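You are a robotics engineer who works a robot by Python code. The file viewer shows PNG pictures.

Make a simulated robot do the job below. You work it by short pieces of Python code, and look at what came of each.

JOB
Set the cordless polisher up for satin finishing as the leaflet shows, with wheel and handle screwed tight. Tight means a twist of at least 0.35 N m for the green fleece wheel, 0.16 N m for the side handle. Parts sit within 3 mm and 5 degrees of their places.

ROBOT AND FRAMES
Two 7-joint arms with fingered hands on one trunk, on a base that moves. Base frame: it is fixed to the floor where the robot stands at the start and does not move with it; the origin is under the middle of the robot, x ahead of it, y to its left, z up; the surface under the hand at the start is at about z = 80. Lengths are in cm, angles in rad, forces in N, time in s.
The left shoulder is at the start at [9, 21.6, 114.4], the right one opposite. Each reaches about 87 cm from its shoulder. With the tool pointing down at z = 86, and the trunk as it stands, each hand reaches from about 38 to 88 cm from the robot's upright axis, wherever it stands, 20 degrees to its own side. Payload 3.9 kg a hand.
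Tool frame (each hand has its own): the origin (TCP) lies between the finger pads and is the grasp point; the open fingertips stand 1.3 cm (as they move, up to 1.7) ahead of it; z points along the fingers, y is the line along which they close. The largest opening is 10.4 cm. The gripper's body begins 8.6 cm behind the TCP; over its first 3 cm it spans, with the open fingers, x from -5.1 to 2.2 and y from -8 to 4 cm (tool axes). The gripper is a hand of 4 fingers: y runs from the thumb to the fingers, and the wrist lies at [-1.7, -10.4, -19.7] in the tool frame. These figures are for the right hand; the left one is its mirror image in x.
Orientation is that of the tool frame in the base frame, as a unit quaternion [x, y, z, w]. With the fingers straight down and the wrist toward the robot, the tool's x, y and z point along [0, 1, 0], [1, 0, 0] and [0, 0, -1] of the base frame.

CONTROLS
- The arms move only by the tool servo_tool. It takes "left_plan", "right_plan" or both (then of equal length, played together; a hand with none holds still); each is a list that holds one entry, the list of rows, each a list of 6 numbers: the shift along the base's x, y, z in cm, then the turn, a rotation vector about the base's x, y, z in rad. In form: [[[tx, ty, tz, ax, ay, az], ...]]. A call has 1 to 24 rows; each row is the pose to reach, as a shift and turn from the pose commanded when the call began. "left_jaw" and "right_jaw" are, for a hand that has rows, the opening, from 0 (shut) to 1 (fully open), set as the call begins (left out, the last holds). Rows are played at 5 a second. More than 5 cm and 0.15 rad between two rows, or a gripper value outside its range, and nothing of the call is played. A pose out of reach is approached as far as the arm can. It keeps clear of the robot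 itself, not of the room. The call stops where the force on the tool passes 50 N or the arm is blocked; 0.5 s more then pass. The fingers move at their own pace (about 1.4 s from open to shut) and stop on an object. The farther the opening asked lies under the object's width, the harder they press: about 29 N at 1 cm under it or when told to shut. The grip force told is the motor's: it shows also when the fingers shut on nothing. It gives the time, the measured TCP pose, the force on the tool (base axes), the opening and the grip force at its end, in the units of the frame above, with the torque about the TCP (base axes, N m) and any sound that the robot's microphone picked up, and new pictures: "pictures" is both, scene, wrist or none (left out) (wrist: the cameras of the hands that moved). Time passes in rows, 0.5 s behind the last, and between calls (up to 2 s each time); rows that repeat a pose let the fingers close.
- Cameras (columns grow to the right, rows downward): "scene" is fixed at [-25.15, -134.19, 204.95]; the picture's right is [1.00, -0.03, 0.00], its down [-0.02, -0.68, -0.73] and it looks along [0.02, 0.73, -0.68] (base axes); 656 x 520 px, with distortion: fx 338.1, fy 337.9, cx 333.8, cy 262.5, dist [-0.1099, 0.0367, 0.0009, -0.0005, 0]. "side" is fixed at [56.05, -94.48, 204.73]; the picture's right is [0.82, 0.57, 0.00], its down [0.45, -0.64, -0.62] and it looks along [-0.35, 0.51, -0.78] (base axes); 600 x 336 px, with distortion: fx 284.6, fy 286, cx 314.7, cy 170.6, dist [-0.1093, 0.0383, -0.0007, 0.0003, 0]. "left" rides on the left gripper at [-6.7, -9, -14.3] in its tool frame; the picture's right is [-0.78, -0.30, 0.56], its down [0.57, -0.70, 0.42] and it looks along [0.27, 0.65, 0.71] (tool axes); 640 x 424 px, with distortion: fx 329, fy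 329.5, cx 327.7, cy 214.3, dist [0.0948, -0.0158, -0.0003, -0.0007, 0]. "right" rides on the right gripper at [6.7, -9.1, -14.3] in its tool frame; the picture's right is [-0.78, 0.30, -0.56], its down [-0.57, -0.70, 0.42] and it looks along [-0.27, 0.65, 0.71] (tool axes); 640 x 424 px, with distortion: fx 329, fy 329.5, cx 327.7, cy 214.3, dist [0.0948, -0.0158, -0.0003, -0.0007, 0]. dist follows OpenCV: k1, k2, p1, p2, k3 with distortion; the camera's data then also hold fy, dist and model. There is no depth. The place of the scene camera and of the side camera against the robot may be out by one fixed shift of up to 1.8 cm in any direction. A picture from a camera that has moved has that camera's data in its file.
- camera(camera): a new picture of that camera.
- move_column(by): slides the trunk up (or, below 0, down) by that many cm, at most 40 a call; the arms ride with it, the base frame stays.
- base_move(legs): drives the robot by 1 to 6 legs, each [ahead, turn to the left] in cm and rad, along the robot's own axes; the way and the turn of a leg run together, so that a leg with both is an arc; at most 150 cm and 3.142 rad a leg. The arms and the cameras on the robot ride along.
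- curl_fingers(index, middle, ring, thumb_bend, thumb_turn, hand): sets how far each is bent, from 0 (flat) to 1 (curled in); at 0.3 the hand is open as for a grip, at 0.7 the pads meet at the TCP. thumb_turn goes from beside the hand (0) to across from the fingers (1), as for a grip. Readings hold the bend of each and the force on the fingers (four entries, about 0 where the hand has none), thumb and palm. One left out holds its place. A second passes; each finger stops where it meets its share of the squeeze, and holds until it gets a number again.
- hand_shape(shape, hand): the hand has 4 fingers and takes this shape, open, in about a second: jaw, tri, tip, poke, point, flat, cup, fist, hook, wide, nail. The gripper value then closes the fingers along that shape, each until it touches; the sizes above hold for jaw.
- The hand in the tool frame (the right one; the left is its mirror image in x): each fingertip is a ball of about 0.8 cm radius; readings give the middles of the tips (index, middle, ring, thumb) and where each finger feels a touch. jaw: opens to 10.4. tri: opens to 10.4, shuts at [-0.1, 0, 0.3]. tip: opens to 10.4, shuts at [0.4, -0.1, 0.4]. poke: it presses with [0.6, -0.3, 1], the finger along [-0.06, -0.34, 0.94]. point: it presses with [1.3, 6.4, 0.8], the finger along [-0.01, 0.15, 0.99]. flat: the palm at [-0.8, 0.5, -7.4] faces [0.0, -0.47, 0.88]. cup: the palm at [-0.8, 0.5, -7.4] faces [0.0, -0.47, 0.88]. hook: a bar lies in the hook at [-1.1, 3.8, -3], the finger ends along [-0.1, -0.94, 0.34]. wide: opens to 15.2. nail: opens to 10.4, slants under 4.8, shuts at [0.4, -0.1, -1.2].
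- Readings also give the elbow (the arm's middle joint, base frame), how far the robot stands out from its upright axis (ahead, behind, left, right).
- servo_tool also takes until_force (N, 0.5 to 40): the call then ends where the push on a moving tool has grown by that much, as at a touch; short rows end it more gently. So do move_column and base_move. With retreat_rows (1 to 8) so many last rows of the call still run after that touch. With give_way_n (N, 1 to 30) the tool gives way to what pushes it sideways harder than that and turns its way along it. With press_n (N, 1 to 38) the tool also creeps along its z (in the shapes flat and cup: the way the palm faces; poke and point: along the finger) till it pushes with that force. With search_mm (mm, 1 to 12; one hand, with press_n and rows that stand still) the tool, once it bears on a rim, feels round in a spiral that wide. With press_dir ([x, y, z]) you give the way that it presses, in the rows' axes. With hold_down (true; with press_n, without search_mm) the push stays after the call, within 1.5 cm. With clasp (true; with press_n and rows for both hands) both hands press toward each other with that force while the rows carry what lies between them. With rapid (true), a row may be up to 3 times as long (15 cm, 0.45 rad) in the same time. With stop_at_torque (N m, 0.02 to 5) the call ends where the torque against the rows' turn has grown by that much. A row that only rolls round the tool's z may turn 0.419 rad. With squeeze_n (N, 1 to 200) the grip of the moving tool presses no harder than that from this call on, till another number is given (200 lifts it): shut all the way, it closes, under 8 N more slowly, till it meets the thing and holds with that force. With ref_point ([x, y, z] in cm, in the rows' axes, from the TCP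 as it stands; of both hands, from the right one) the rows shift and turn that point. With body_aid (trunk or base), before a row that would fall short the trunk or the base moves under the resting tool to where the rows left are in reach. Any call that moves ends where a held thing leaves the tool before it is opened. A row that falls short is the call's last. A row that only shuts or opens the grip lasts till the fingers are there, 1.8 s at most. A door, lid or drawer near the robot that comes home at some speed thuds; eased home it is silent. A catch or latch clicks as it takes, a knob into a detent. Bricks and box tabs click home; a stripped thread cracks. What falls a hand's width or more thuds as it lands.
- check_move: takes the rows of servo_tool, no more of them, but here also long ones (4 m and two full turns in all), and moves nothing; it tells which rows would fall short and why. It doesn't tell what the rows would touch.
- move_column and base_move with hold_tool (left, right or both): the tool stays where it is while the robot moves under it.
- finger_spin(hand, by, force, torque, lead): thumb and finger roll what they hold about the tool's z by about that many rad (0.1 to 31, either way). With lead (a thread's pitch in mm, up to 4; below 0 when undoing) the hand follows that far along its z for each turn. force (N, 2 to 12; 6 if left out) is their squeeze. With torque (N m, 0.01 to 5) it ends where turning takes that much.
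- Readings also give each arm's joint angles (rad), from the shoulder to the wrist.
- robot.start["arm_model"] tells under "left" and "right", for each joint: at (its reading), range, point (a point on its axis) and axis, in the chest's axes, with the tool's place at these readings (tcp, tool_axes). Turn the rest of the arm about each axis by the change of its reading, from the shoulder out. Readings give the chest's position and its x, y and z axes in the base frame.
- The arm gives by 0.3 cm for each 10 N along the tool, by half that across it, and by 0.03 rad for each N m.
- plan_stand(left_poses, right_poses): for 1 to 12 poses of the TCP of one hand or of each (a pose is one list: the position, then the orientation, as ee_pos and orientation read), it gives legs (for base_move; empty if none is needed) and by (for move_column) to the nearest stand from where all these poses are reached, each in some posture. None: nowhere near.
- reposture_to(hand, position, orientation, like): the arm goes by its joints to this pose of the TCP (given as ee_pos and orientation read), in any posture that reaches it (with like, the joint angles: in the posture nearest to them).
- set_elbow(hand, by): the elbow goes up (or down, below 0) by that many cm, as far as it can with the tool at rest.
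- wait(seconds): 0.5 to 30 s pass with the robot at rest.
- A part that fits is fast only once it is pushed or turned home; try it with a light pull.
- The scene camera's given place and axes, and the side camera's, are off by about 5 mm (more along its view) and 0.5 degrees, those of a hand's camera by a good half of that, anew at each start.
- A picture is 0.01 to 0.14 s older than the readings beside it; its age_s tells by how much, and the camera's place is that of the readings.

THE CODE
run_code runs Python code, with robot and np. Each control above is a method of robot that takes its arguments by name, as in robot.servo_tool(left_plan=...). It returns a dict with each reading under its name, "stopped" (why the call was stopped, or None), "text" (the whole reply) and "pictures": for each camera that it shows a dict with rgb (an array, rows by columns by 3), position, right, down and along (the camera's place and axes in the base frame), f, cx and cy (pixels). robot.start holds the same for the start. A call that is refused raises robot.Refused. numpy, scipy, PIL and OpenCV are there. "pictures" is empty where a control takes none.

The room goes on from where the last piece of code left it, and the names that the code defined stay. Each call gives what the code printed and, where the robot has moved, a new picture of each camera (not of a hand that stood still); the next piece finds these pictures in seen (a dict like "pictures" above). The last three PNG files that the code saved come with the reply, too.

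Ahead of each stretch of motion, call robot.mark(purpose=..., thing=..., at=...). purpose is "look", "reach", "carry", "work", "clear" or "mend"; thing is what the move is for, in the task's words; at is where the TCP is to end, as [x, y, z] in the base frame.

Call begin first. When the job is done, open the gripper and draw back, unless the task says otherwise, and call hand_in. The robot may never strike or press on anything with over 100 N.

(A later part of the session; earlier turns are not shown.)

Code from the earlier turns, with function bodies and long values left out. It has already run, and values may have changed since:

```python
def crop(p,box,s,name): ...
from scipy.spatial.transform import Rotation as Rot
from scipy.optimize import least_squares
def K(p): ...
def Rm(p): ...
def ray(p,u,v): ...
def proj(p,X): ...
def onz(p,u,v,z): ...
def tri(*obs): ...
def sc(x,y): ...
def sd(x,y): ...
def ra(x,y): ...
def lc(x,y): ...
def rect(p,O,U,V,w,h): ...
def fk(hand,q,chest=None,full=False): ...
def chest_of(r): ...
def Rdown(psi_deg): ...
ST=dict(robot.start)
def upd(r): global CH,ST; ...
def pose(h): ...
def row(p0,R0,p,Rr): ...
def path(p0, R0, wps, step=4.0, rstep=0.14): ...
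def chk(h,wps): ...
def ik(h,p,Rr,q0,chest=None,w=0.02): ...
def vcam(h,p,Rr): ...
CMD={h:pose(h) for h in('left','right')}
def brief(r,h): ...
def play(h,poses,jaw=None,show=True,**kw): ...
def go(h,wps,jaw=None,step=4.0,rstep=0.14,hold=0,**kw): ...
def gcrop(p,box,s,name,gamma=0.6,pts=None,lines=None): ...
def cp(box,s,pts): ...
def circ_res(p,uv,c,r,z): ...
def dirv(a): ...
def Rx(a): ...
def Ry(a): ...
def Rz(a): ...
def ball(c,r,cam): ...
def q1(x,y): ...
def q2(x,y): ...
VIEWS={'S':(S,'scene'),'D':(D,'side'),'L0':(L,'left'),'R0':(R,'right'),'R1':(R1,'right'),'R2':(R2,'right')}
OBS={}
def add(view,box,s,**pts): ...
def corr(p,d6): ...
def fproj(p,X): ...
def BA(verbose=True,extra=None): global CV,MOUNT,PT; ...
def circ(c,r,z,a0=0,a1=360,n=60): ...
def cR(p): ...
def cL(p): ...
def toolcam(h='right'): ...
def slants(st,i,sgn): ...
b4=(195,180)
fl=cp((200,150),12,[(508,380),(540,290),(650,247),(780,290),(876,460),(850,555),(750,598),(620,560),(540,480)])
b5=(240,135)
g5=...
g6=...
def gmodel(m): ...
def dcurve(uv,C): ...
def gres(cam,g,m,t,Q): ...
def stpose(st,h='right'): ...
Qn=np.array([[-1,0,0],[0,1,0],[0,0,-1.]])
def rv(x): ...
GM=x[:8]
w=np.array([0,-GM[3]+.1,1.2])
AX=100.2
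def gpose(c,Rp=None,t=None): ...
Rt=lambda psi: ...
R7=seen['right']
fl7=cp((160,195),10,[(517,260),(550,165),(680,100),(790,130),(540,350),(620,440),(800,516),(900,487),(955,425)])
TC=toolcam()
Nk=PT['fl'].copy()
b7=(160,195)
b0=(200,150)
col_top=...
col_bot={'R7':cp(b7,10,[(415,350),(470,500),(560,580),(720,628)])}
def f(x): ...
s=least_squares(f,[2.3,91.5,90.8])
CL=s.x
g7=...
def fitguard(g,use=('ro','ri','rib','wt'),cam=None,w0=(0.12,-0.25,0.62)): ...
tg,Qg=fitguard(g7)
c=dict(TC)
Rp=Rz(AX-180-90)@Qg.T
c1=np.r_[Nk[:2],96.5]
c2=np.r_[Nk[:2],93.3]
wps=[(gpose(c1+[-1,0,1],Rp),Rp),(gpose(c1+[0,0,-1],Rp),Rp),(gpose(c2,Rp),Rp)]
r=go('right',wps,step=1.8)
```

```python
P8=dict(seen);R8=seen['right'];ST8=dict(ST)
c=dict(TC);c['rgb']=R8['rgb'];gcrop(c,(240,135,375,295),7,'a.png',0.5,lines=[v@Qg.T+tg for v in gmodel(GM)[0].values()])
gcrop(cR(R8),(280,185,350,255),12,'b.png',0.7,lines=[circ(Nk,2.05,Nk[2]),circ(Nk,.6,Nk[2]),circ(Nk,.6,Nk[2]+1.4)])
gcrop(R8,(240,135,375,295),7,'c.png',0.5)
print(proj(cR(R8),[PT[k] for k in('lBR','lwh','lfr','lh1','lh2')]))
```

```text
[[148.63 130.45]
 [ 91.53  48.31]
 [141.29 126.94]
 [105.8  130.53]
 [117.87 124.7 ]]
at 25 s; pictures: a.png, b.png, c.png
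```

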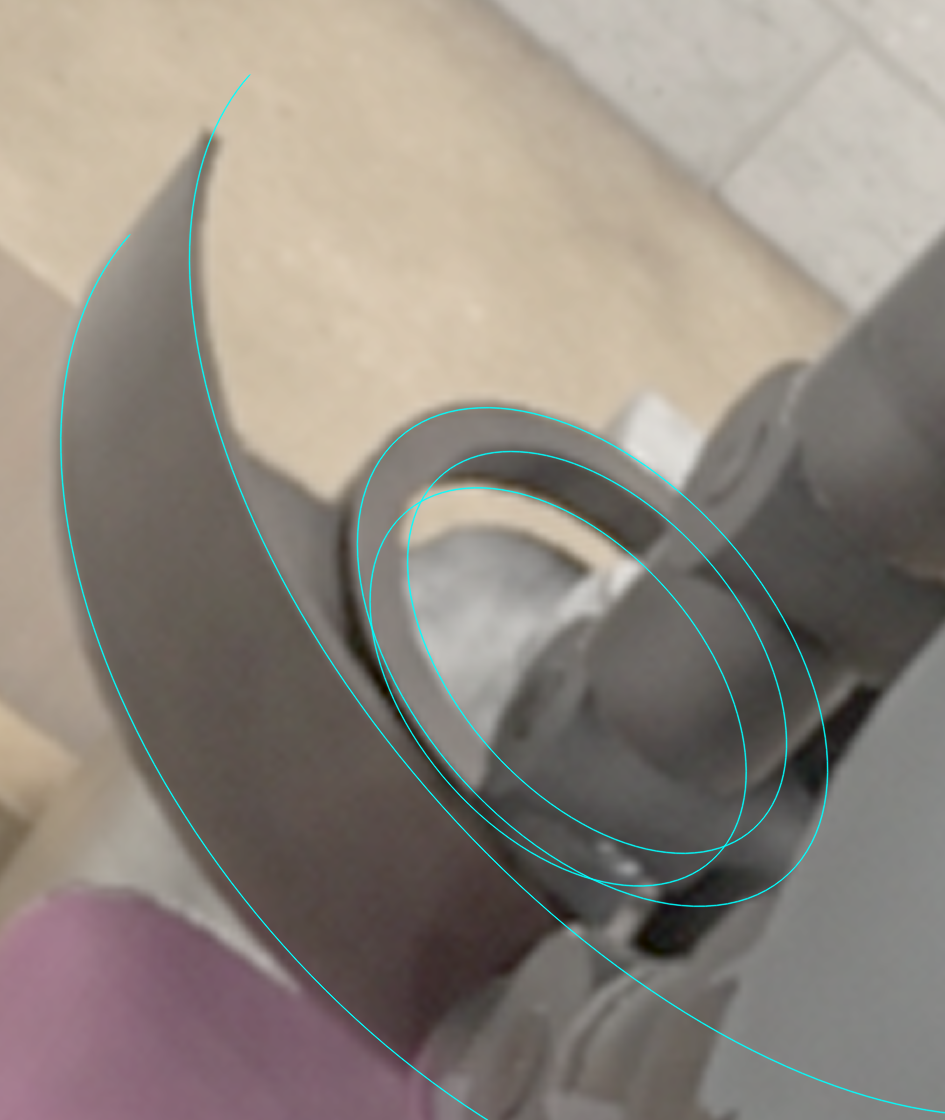

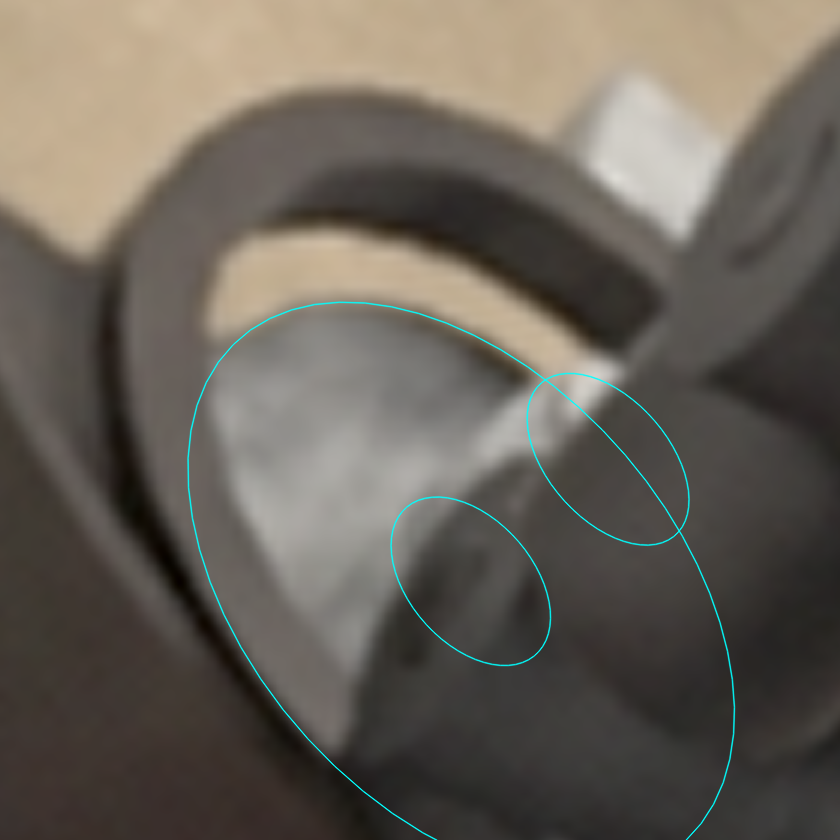

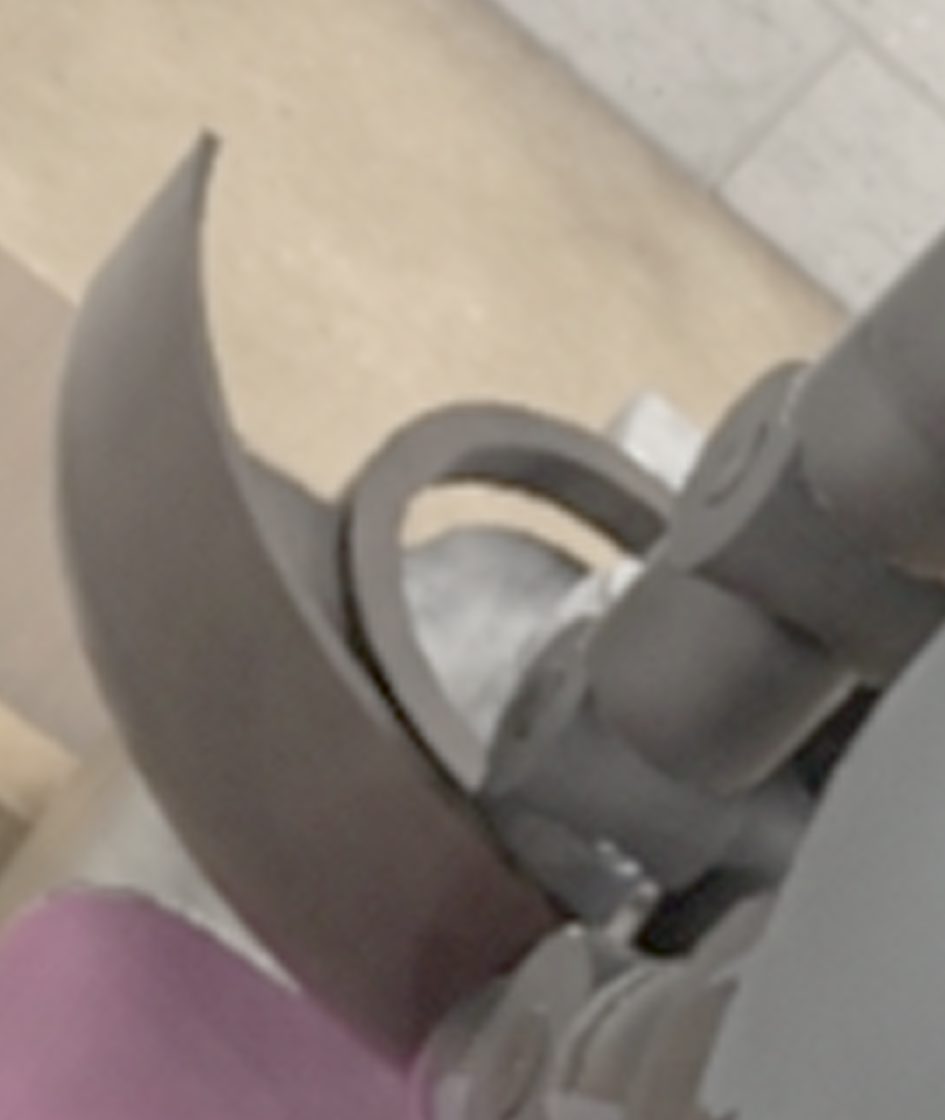

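```python
tg=tg+[0.06,0,0]
pe=gpose(np.r_[Nk[:2],91.0],Rp)
r=go('right',[(pe+[0,0,1.5],Rp),(pe,Rp)],step=0.3,until_force=4)
print(r['right_fingertips'],r['right_touch'])
p,Q=pose('right');print('ring top',p+Q@tg)
```

```text
{'clock': 26.7, 'stopped': None, 'ee_pos': [58.31, -31.96, 92.7], 'force': [-0.9, -0.5, 0.3], 'wrist_torque': [-0.03, -0.03, 0.01], 'opening': 0.01, 'grasp_force': 27.9, 'finger forces': [17.5, 10.1, 0.0, 0.0, 26.6, 0.0], 'joint angles': [1.381, 1.227, -1.503, 1.969, 0.991, -1.869, 2.335], 'elbow': [28.47, -43.31, 116.7]}
  yaw -75.6 z [0.055, -0.178, -0.983]
  | right_touch: [[0.78, -0.11, 0.23], [-1.22, -0.06, 0.24], -, [0.04, -0.62, 0.3]]
[[0.66, 0.33, 0.35], [-1.08, 0.37, 0.32], [-3.03, -0.4, -6.39], [0.02, -1.11, 0.2]] [[0.78, -0.11, 0.23], [-1.22, -0.06, 0.24], None, [0.04, -0.62, 0.3]]
ring top [ 59.52 -37.77  90.85]
at 27 s; pictures: scene, right, side
```

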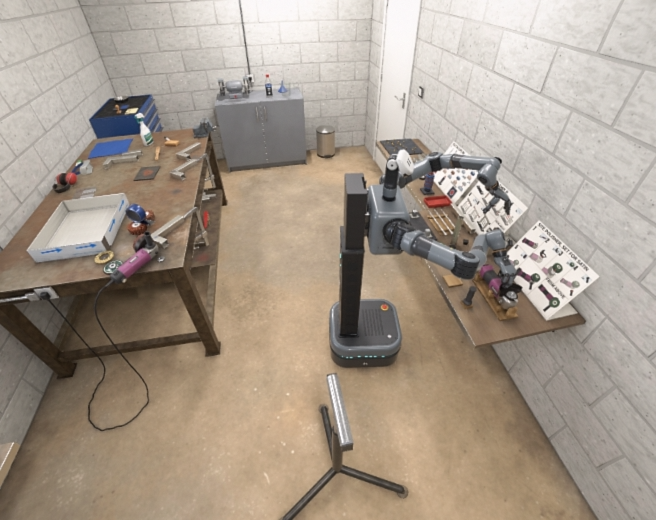

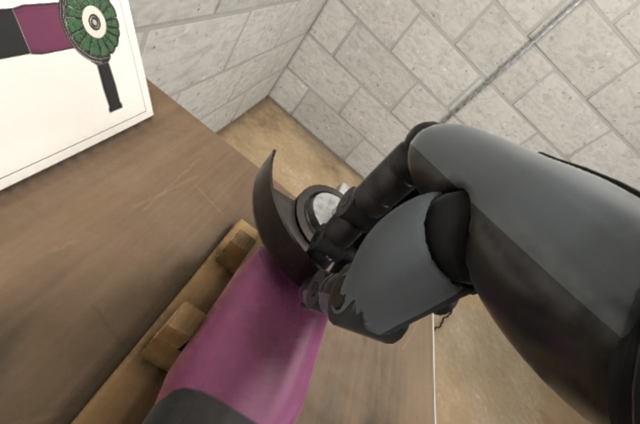

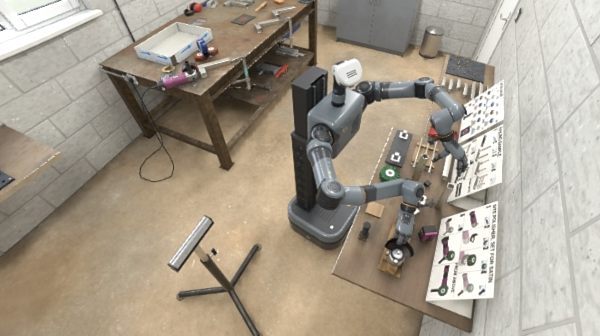

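```python
P9=dict(seen);R9=seen['right'];ST9=dict(ST)
Qw=Rz(AX-270)
gcrop(cR(R9),(240,135,375,295),7,'a.png',0.5,lines=[v@Qw.T+np.r_[Nk[:2],91.3] for v in gmodel(GM)[0].values()]+[circ(Nk,2.05,Nk[2])])
gcrop(R9,(240,135,375,295),7,'b.png',0.5)
gcrop(seen['scene'],(485,272,535,322),18,'c.png',0.6)
```

```text
at 27 s; pictures: a.png, b.png, c.png
```

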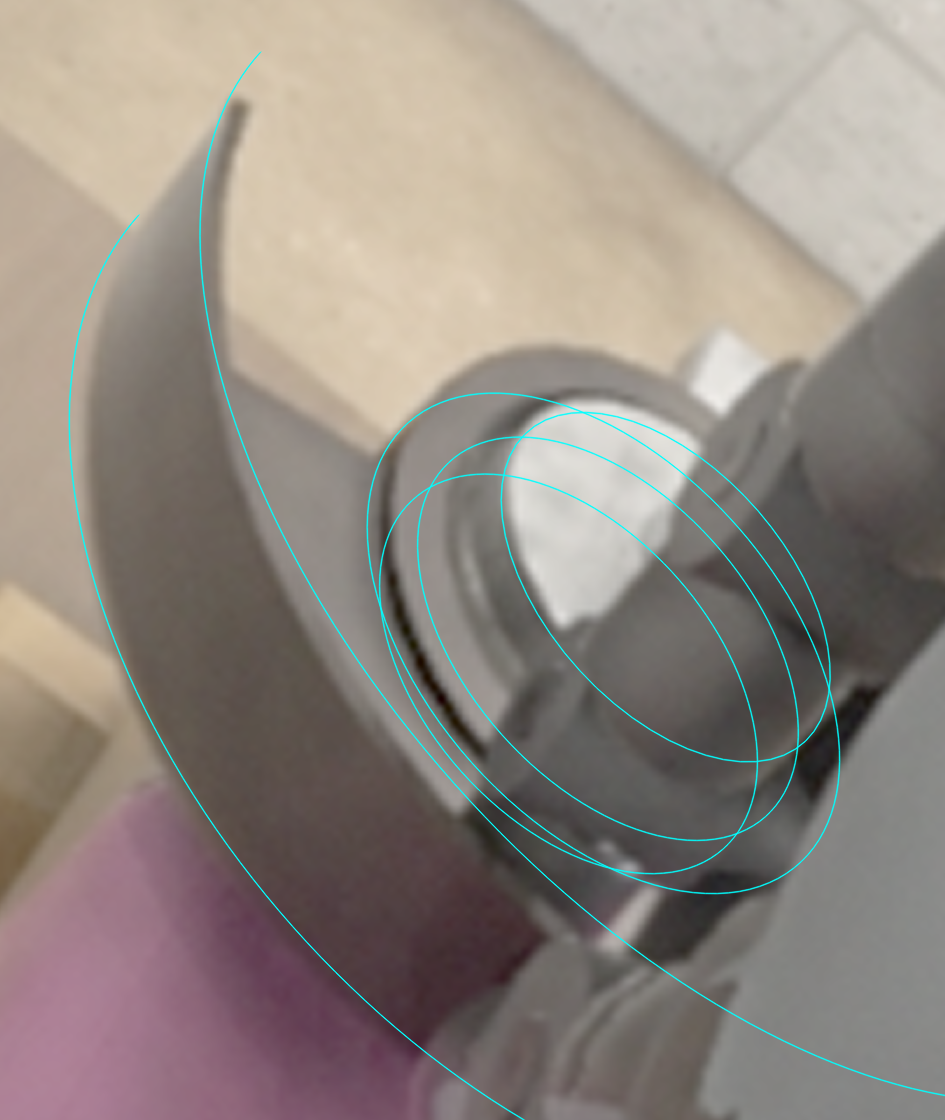

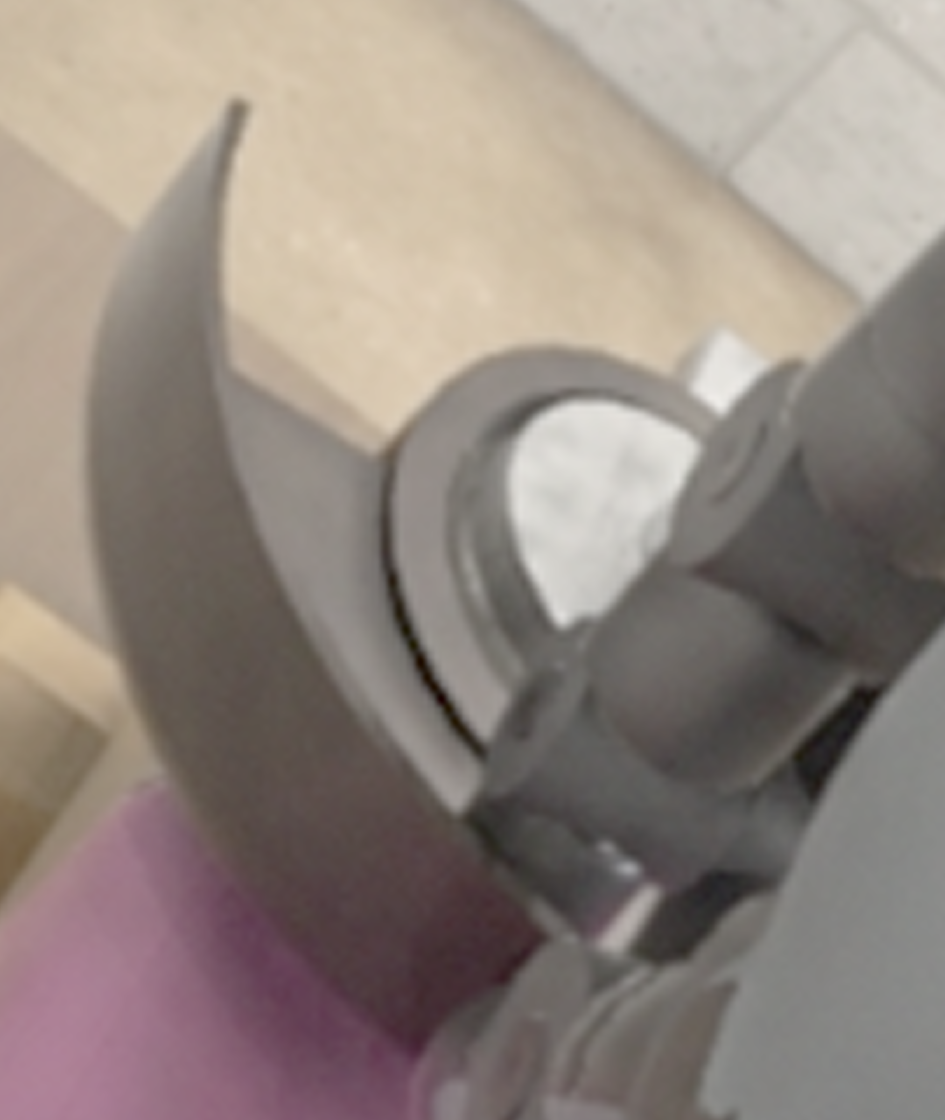

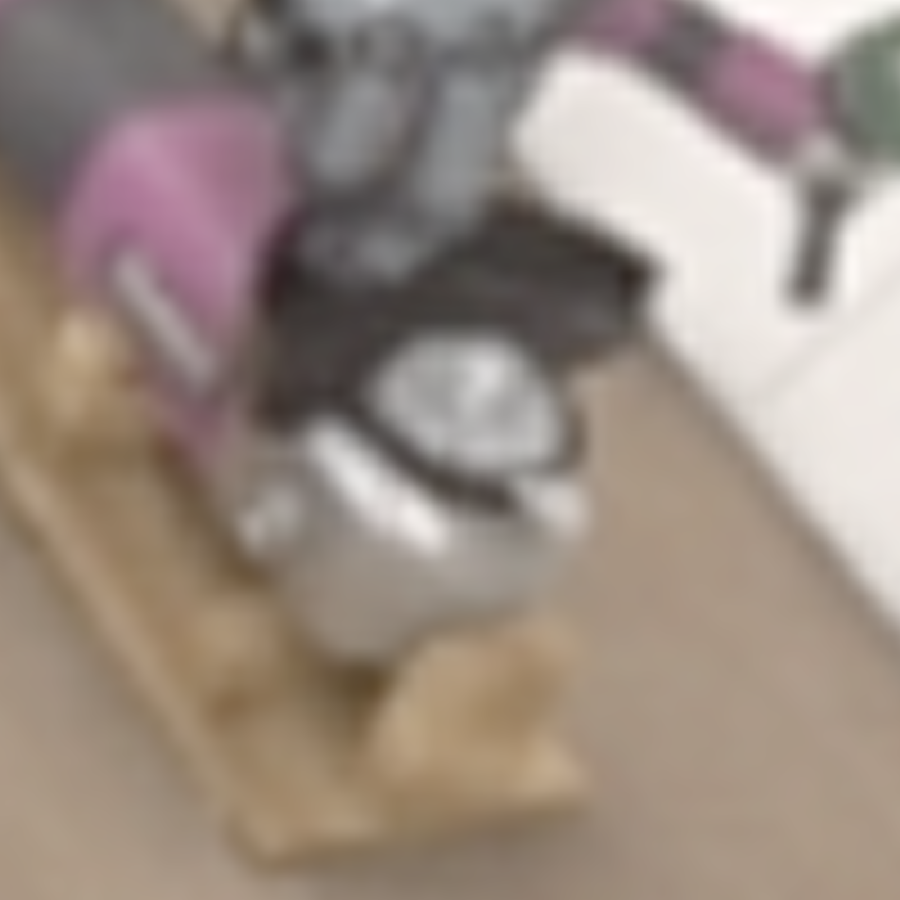

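```python
g9=dict(ro=cp(b5,7,[(392,540),(425,410),(550,345),(680,380),(425,670),(480,745)]),
 ri=cp(b5,7,[(445,530),(478,435),(570,389),(480,650),(670,410)]),
 wt=cp(b5,7,[(231,100),(205,280),(232,460),(305,630),(400,765),(515,905)]),
 pts=dict(horn=cp(b5,7,(231,100)),t1=cp(b5,7,(724,327)),t4=cp(b5,7,(690,388))))
t9,Q9=fitguard(g9)
p,Q=pose('right');print('ring',p+Q@t9,'rot err',np.degrees(Rot.from_matrix(Qw.T@Q@Q9).as_rotvec()))
fl9=cp(b5,7,[(508,490),(525,430),(585,400),(670,420),(530,570),(562,625)])
for z in(92.0,92.2,92.4):
    s2=least_squares(lambda x:circ_res(cR(R9),fl9,x[:2],2.0,z),[59.5,-37.5]);print(z,s2.x,s2.fun)
```

```text
t [-0.34  5.71  2.16] rot [ 3.53 -1.44  3.18] rms 0.59 wall [ 0.03 -0.26  0.59] sig [0.02 0.06 0.07] [0.25 0.39 0.47]
ring [ 59.49 -37.86  91.64] rot err [ 7.18 -0.38  0.92]
92.0 [ 59.59 -38.24] [-0.01 -0.04 -0.01  0.08  0.02  0.06]
92.2 [ 59.58 -37.96] [-0.   -0.03 -0.01  0.06  0.01  0.04]
92.4 [ 59.57 -37.68] [ 0.   -0.02 -0.01  0.04  0.01  0.03]
at 27 s; pictures: none, as the robot has not moved
```

```python
p0_,Q0_=CMD['right']
Rq=Rdown(AX-180)
pp=np.r_[Nk[:2]+[0.03,-0.03],93.4]
robot.mark(purpose='reach',thing='guard',at=[59.5,-37.7,92.4])
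ps=[(p0_+[0,0,.15],Q0_),(p0_+[0,0,.3],Q0_),(p0_+[0,0,.45],Q0_)]+path(p0_+[0,0,.45],Q0_,[(p0_+[0,-.2,3.3],rv(Rot.from_matrix(Rq@Q0_.T).as_rotvec()*.5)@Q0_),(pp+[-.4,2.2,2.6],Rq),(pp+[0,0,1.0],Rq)],step=1.7)
r=play('right',ps,jaw=0.40)
print(r['right_fingertips'])
```

```text
{'clock': 29.2, 'stopped': None, 'ee_pos': [59.51, -37.78, 94.29], 'force': [-0.2, 0.0, 0.5], 'wrist_torque': [-0.01, 0.02, 0.01], 'opening': 4.23, 'grasp_force': 0.0, 'finger forces': [0.0, 0.0, 0.0, 0.0, 0.1, 0.0], 'joint angles': [1.367, 1.351, -1.422, 1.845, 1.148, -1.731, 2.171], 'elbow': [25.77, -45.26, 117.59]}
  yaw -79.7 z [-0.002, -0.002, -1.0]
[[0.84, 2.92, 0.41], [-1.13, 2.94, 0.22], [-3.0, -0.71, -5.33], [-0.03, -3.01, 0.32]]
at 29 s; pictures: scene, right, side
```

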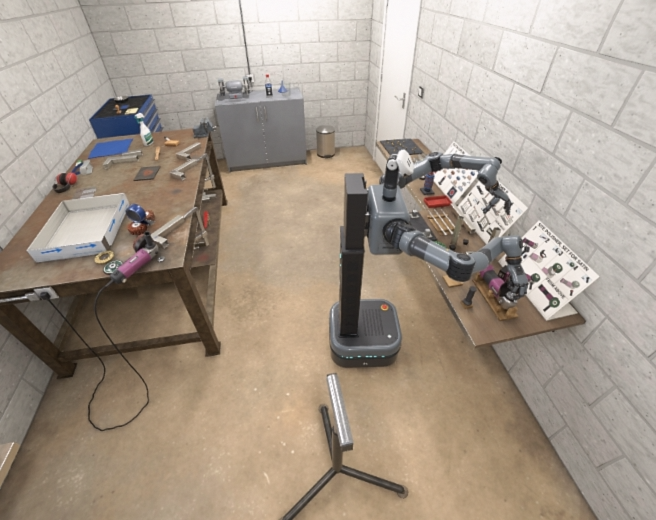

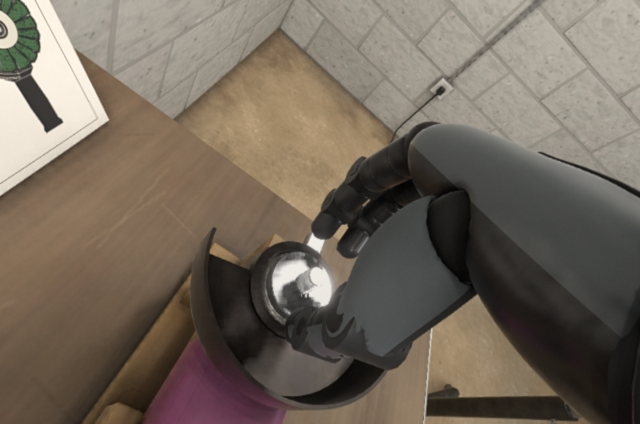

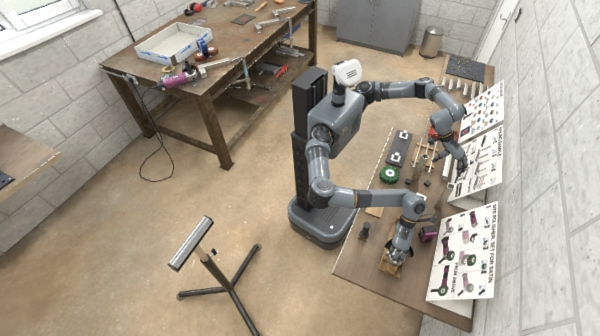

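```python
P10=dict(seen);R10=seen['right'];ST10=dict(ST)
gcrop(cR(R10),(180,215,400,420),5.5,'a.png',0.5,lines=[v@Qw.T+np.r_[Nk[:2],91.3] for v in gmodel(GM)[0].values()]+[circ(Nk,2.05,Nk[2])])
gcrop(R10,(180,215,400,420),5.5,'b.png',0.5)
gcrop(R10,(245,220,345,330),10,'c.png',0.7)
```

```text
at 29 s; pictures: a.png, b.png, c.png
```

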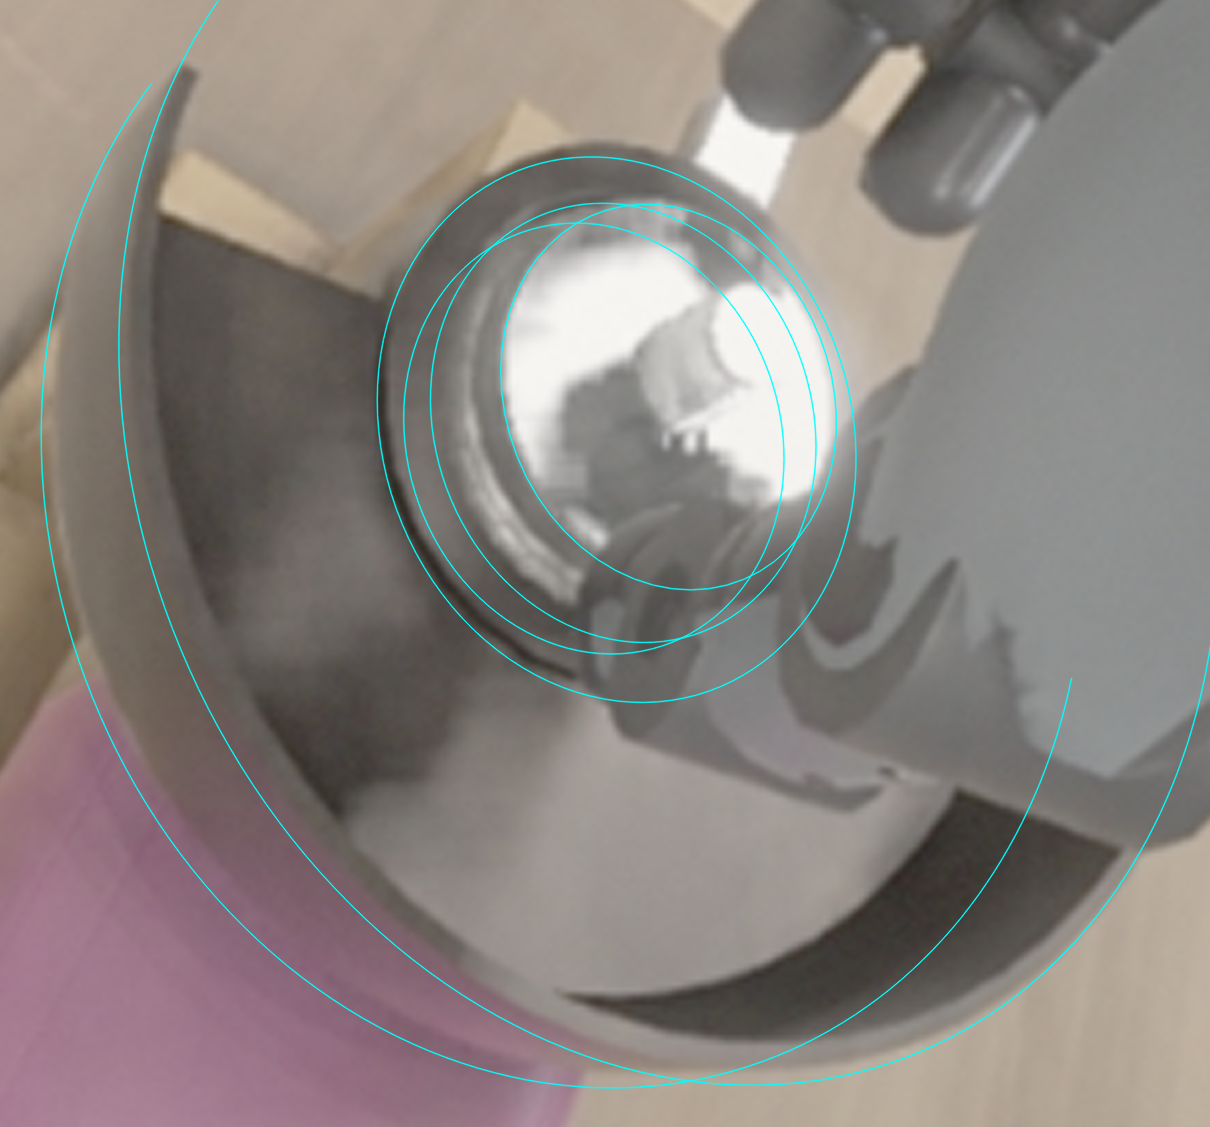

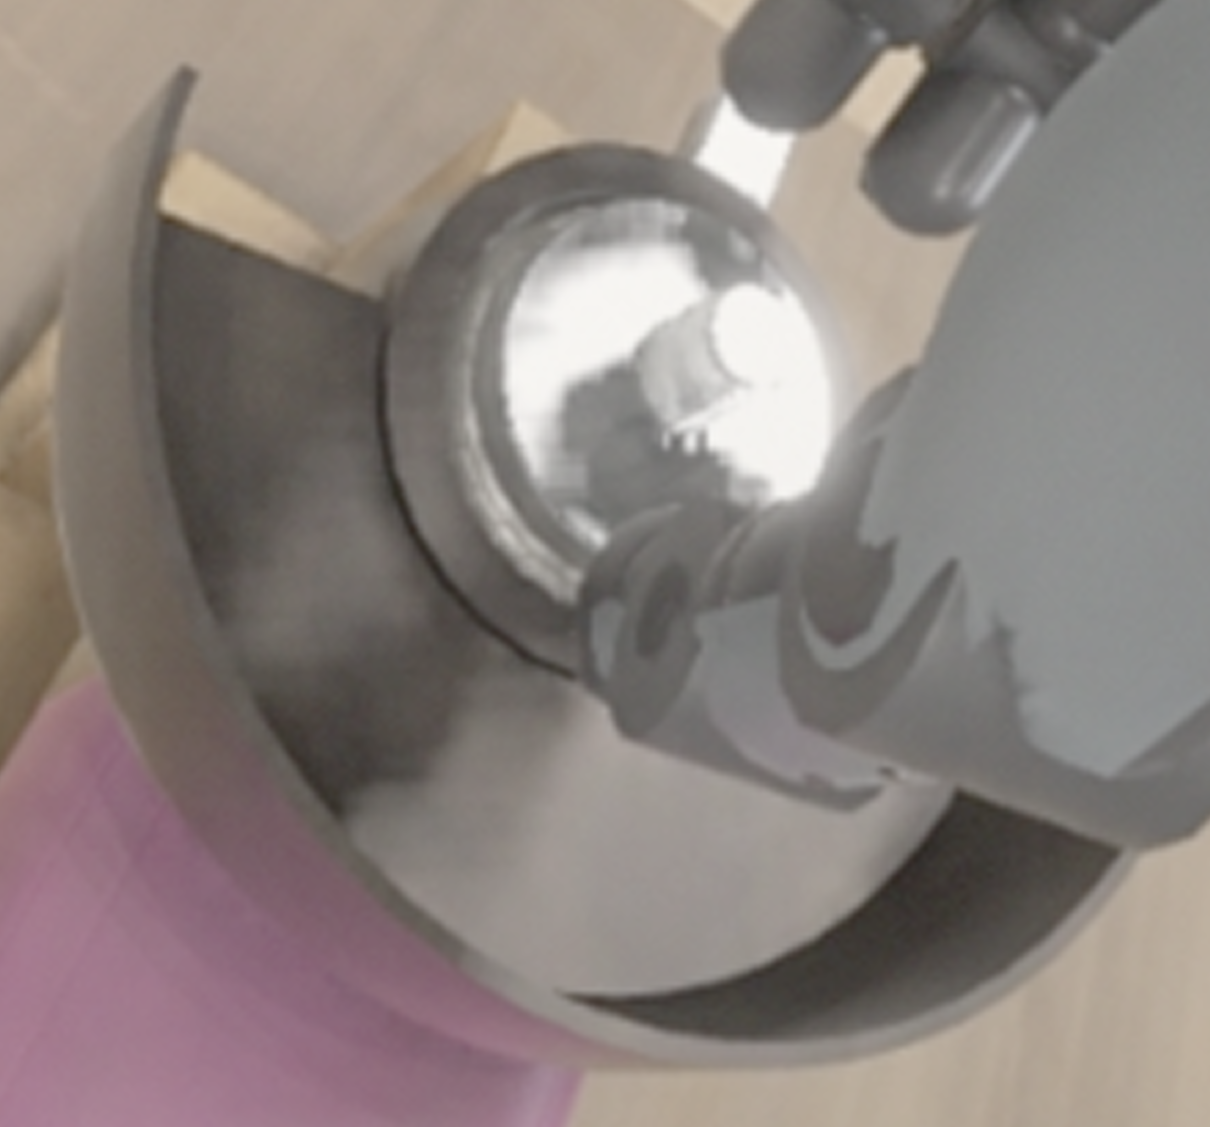

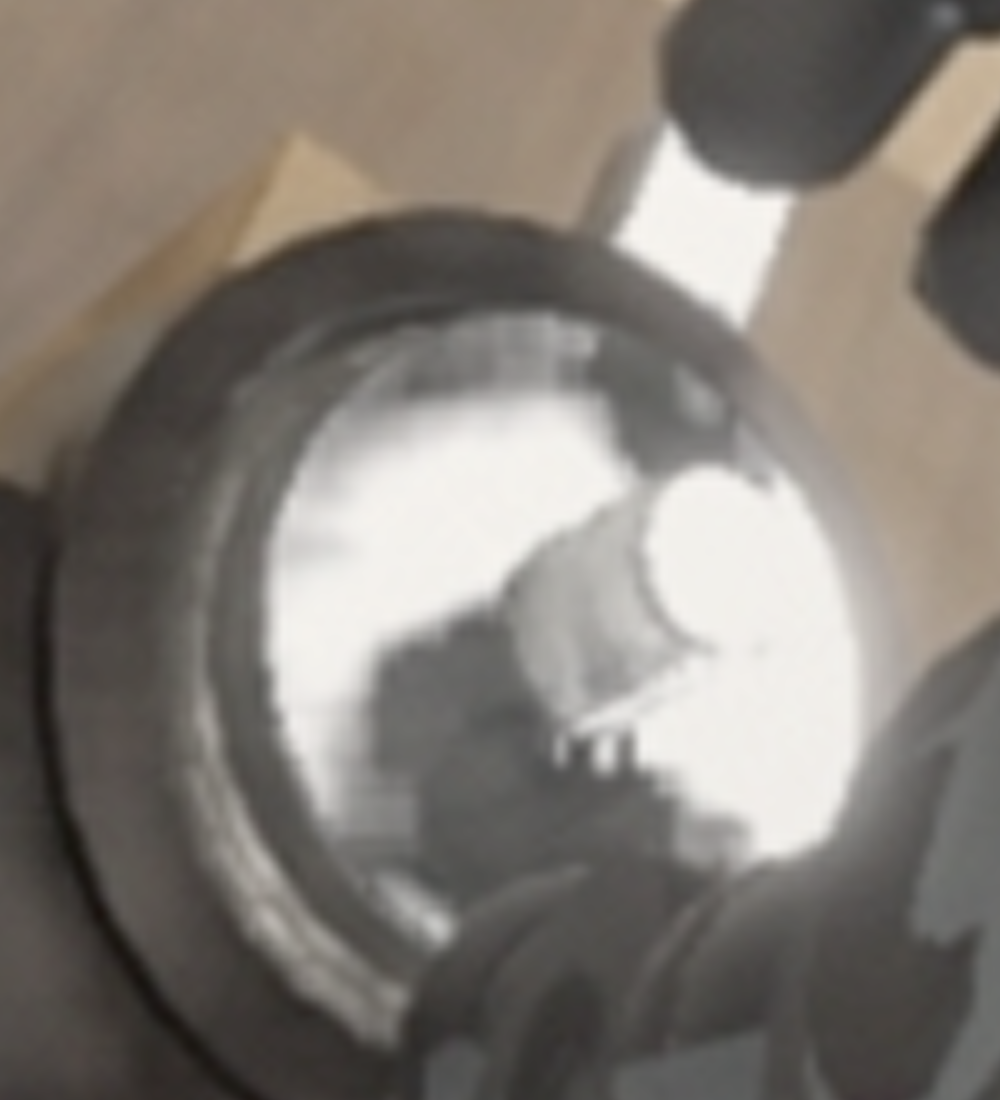

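```python
b10=(180,215)
g10=dict(ro=cp(b10,5.5,[(387,400),(430,230),(600,141),(720,175),(420,545),(500,635),(575,670)]),
 wt=cp(b10,5.5,[(181,64),(133,330),(170,600),(300,820),(500,1000),(750,1072),(1000,1005),(1130,870)]),
 pts=dict(horn=cp(b10,5.5,(181,64)),t4=cp(b10,5.5,(695,163))))
def fitworld(cam,g,c0):
    def f(x):return gres(cam,g,GM,x[:3],Qw@rv(x[3:]))
    s=least_squares(f,np.r_[c0,0,0,0],loss='soft_l1',f_scale=.5);print('free',s.x[:3],np.degrees(s.x[3:]),np.sqrt((s.fun**2).mean()))
    def f(x):return gres(cam,g,GM,x[:3],Qw@Rz(x[3]))
    s=least_squares(f,np.r_[c0,0],loss='soft_l1',f_scale=.5);print('flat',s.x,np.sqrt((s.fun**2).mean()))
fitworld(cR(R10),g10,np.r_[Nk[:2],91.3])
fl10=cp((245,220),10,[(267,600),(300,460),(400,350),(520,315),(290,770),(350,870),(830,570),(862,700)])
s2=least_squares(lambda x:circ_res(cR(R10),fl10,x[:2],x[2],92.25),[59.5,-37.5,2]);print(s2.x,s2.fun)
```

```text
free [ 59.52 -37.78  91.49] [0.68 0.14 0.41] 0.5579952086764212
flat [ 59.52 -37.74  91.51   0.53] 0.6471192001409193
[ 59.54 -37.69   2.  ] [-0.03 -0.01  0.    0.03  0.02  0.   -0.04  0.02]
at 29 s; pictures: none, as the robot has not moved
```

```python
robot.mark(purpose='work',thing='guard',at=[59.5,-37.7,92.2])
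pp=np.array([59.52,-37.66,91.5])
r=go('right',[(pp+[0,0,1.6],Rq),(pp,Rq)],step=0.25,until_force=15)
print(r['text'])
```

```text
{'clock': 32.6, 'stopped': "stopped in row 13 (right hand): the force on the tool changed by as much as was asked; the commanded pose now lies on the row's line, as far along as the tool got", 'ee_pos': [59.53, -37.71, 92.61], 'force': [2.5, 1.1, 4.2], 'wrist_torque': [-0.09, 0.0, 0.07], 'opening': 4.13, 'grasp_force': 0.1, 'finger forces': [0.0, 4.1, 0.0, 0.0, 0.0, 0.0], 'joint angles': [1.333, 1.332, -1.429, 1.84, 1.112, -1.712, 2.197], 'elbow': [25.89, -45.11, 116.87]}
  yaw -79.9 z [0.007, -0.013, -1.0]
  | right_touch: [-, [-1.02, 2.73, 1.26], -, -]
clock: 32.6
left_ee_pos: [60.62, 0.49, 111.37]
left_orientation: [0.707, 0.707, -0.001, 0.001]
left_force: [0.8, -0.6, -0.3]
left_wrist_torque: [0.0, -0.01, 0.02]
left_opening: 10.35
left_grasp_force: 0.0
left_shape: jaw
left_bend: [0.3, 0.3, 0.3, 0.3, 0.98]
left_finger forces: [0.0, 0.1, 0.1, 0.0, 0.1, 0.0]
left_fingertips: [[-1.08, 5.89, 0.36], [1.09, 6.02, 0.43], [3.55, 6.03, 0.04], [-0.05, -5.98, 0.11]]
left_joint angles: [1.703, 0.817, -1.072, 1.421, -1.888, 1.529, -2.194]
left_elbow: [35.23, 31.5, 122.42]
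right_ee_pos: [59.53, -37.71, 92.61]
right_orientation: [0.996, 0.088, 0.003, 0.007]
right_force: [2.5, 1.1, 4.2]
right_wrist_torque: [-0.09, 0.0, 0.07]
right_opening: 4.13
right_grasp_force: 0.1
right_shape: tri
right_bend: [0.54, 0.54, 0.95, 0.53, 1.0]
right_finger forces: [0.0, 4.1, 0.0, 0.0, 0.0, 0.0]
right_fingertips: [[0.84, 2.92, 0.41], [-1.11, 2.85, 0.37], [-3.0, -0.71, -5.33], [-0.03, -3.01, 0.32]]
right_touch: [-, [-1.02, 2.73, 1.26], -, -]
right_joint angles: [1.333, 1.332, -1.429, 1.84, 1.112, -1.712, 2.197]
right_elbow: [25.89, -45.11, 116.87]
right joints allow a turn about the tool's z of: [1.571, -4.538]
trunk travel left (down, up): [-57.4, 36.6]
robot x, y, heading: [-0.03, -0.06, 0.002]
stands out: [68.3, 23.5, 38.9, 52.7]
chest position: [-0.05, 0.05, 112.03]
chest axes: [[1.0, 0.0, 0.0005], [0.0, 1.0, -0.0005], [-0.0005, 0.0005, 1.0]]
heard: snap
stopped in row 13 (right hand): the force on the tool changed by as much as was asked; the commanded pose now lies on the row's line, as far along as the tool got
at 33 s; pictures: scene, right, side
```

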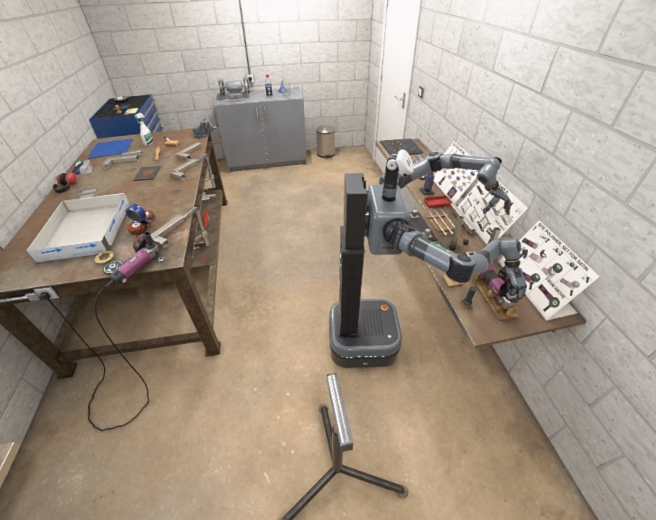

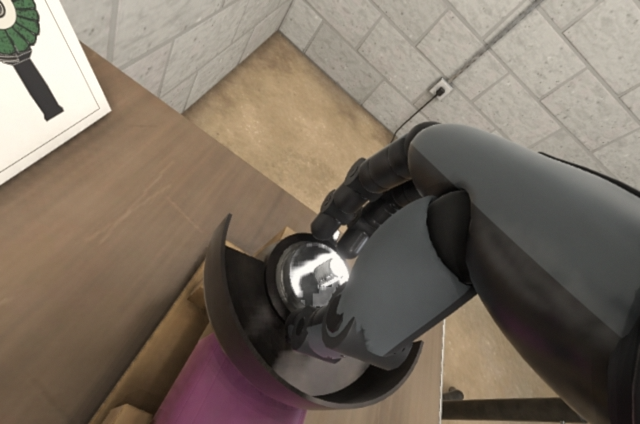

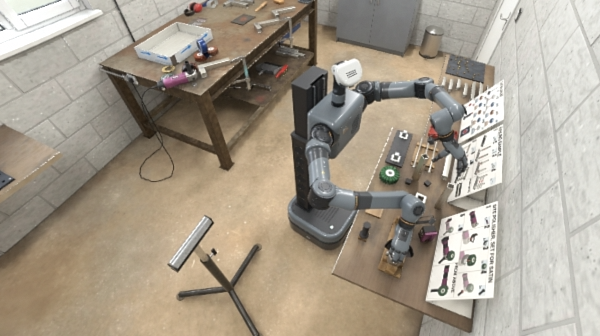

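```python
P11=dict(seen);R11=seen['right'];ST11=dict(ST)
gcrop(cR(R11),(195,205,430,420),5,'a.png',0.5,lines=[v@Qw.T+np.r_[59.53,-37.7,91.4] for v in gmodel(GM)[0].values()]+[circ((59.53,-37.7),2.0,Nk[2])])
W=PT['wheel'].copy()
wl=[circ(W,2.2,W[2]),circ(W,5.2,W[2]-.4),circ(W,5.2,80.5)]
gcrop(CV['R6'],(210,50,320,155),8,'b.png',0.7,lines=wl)
gcrop(CV['R5'],(345,25,460,145),8,'c.png',0.7,lines=wl)
```

```text
at 33 s; pictures: a.png, b.png, c.png
```

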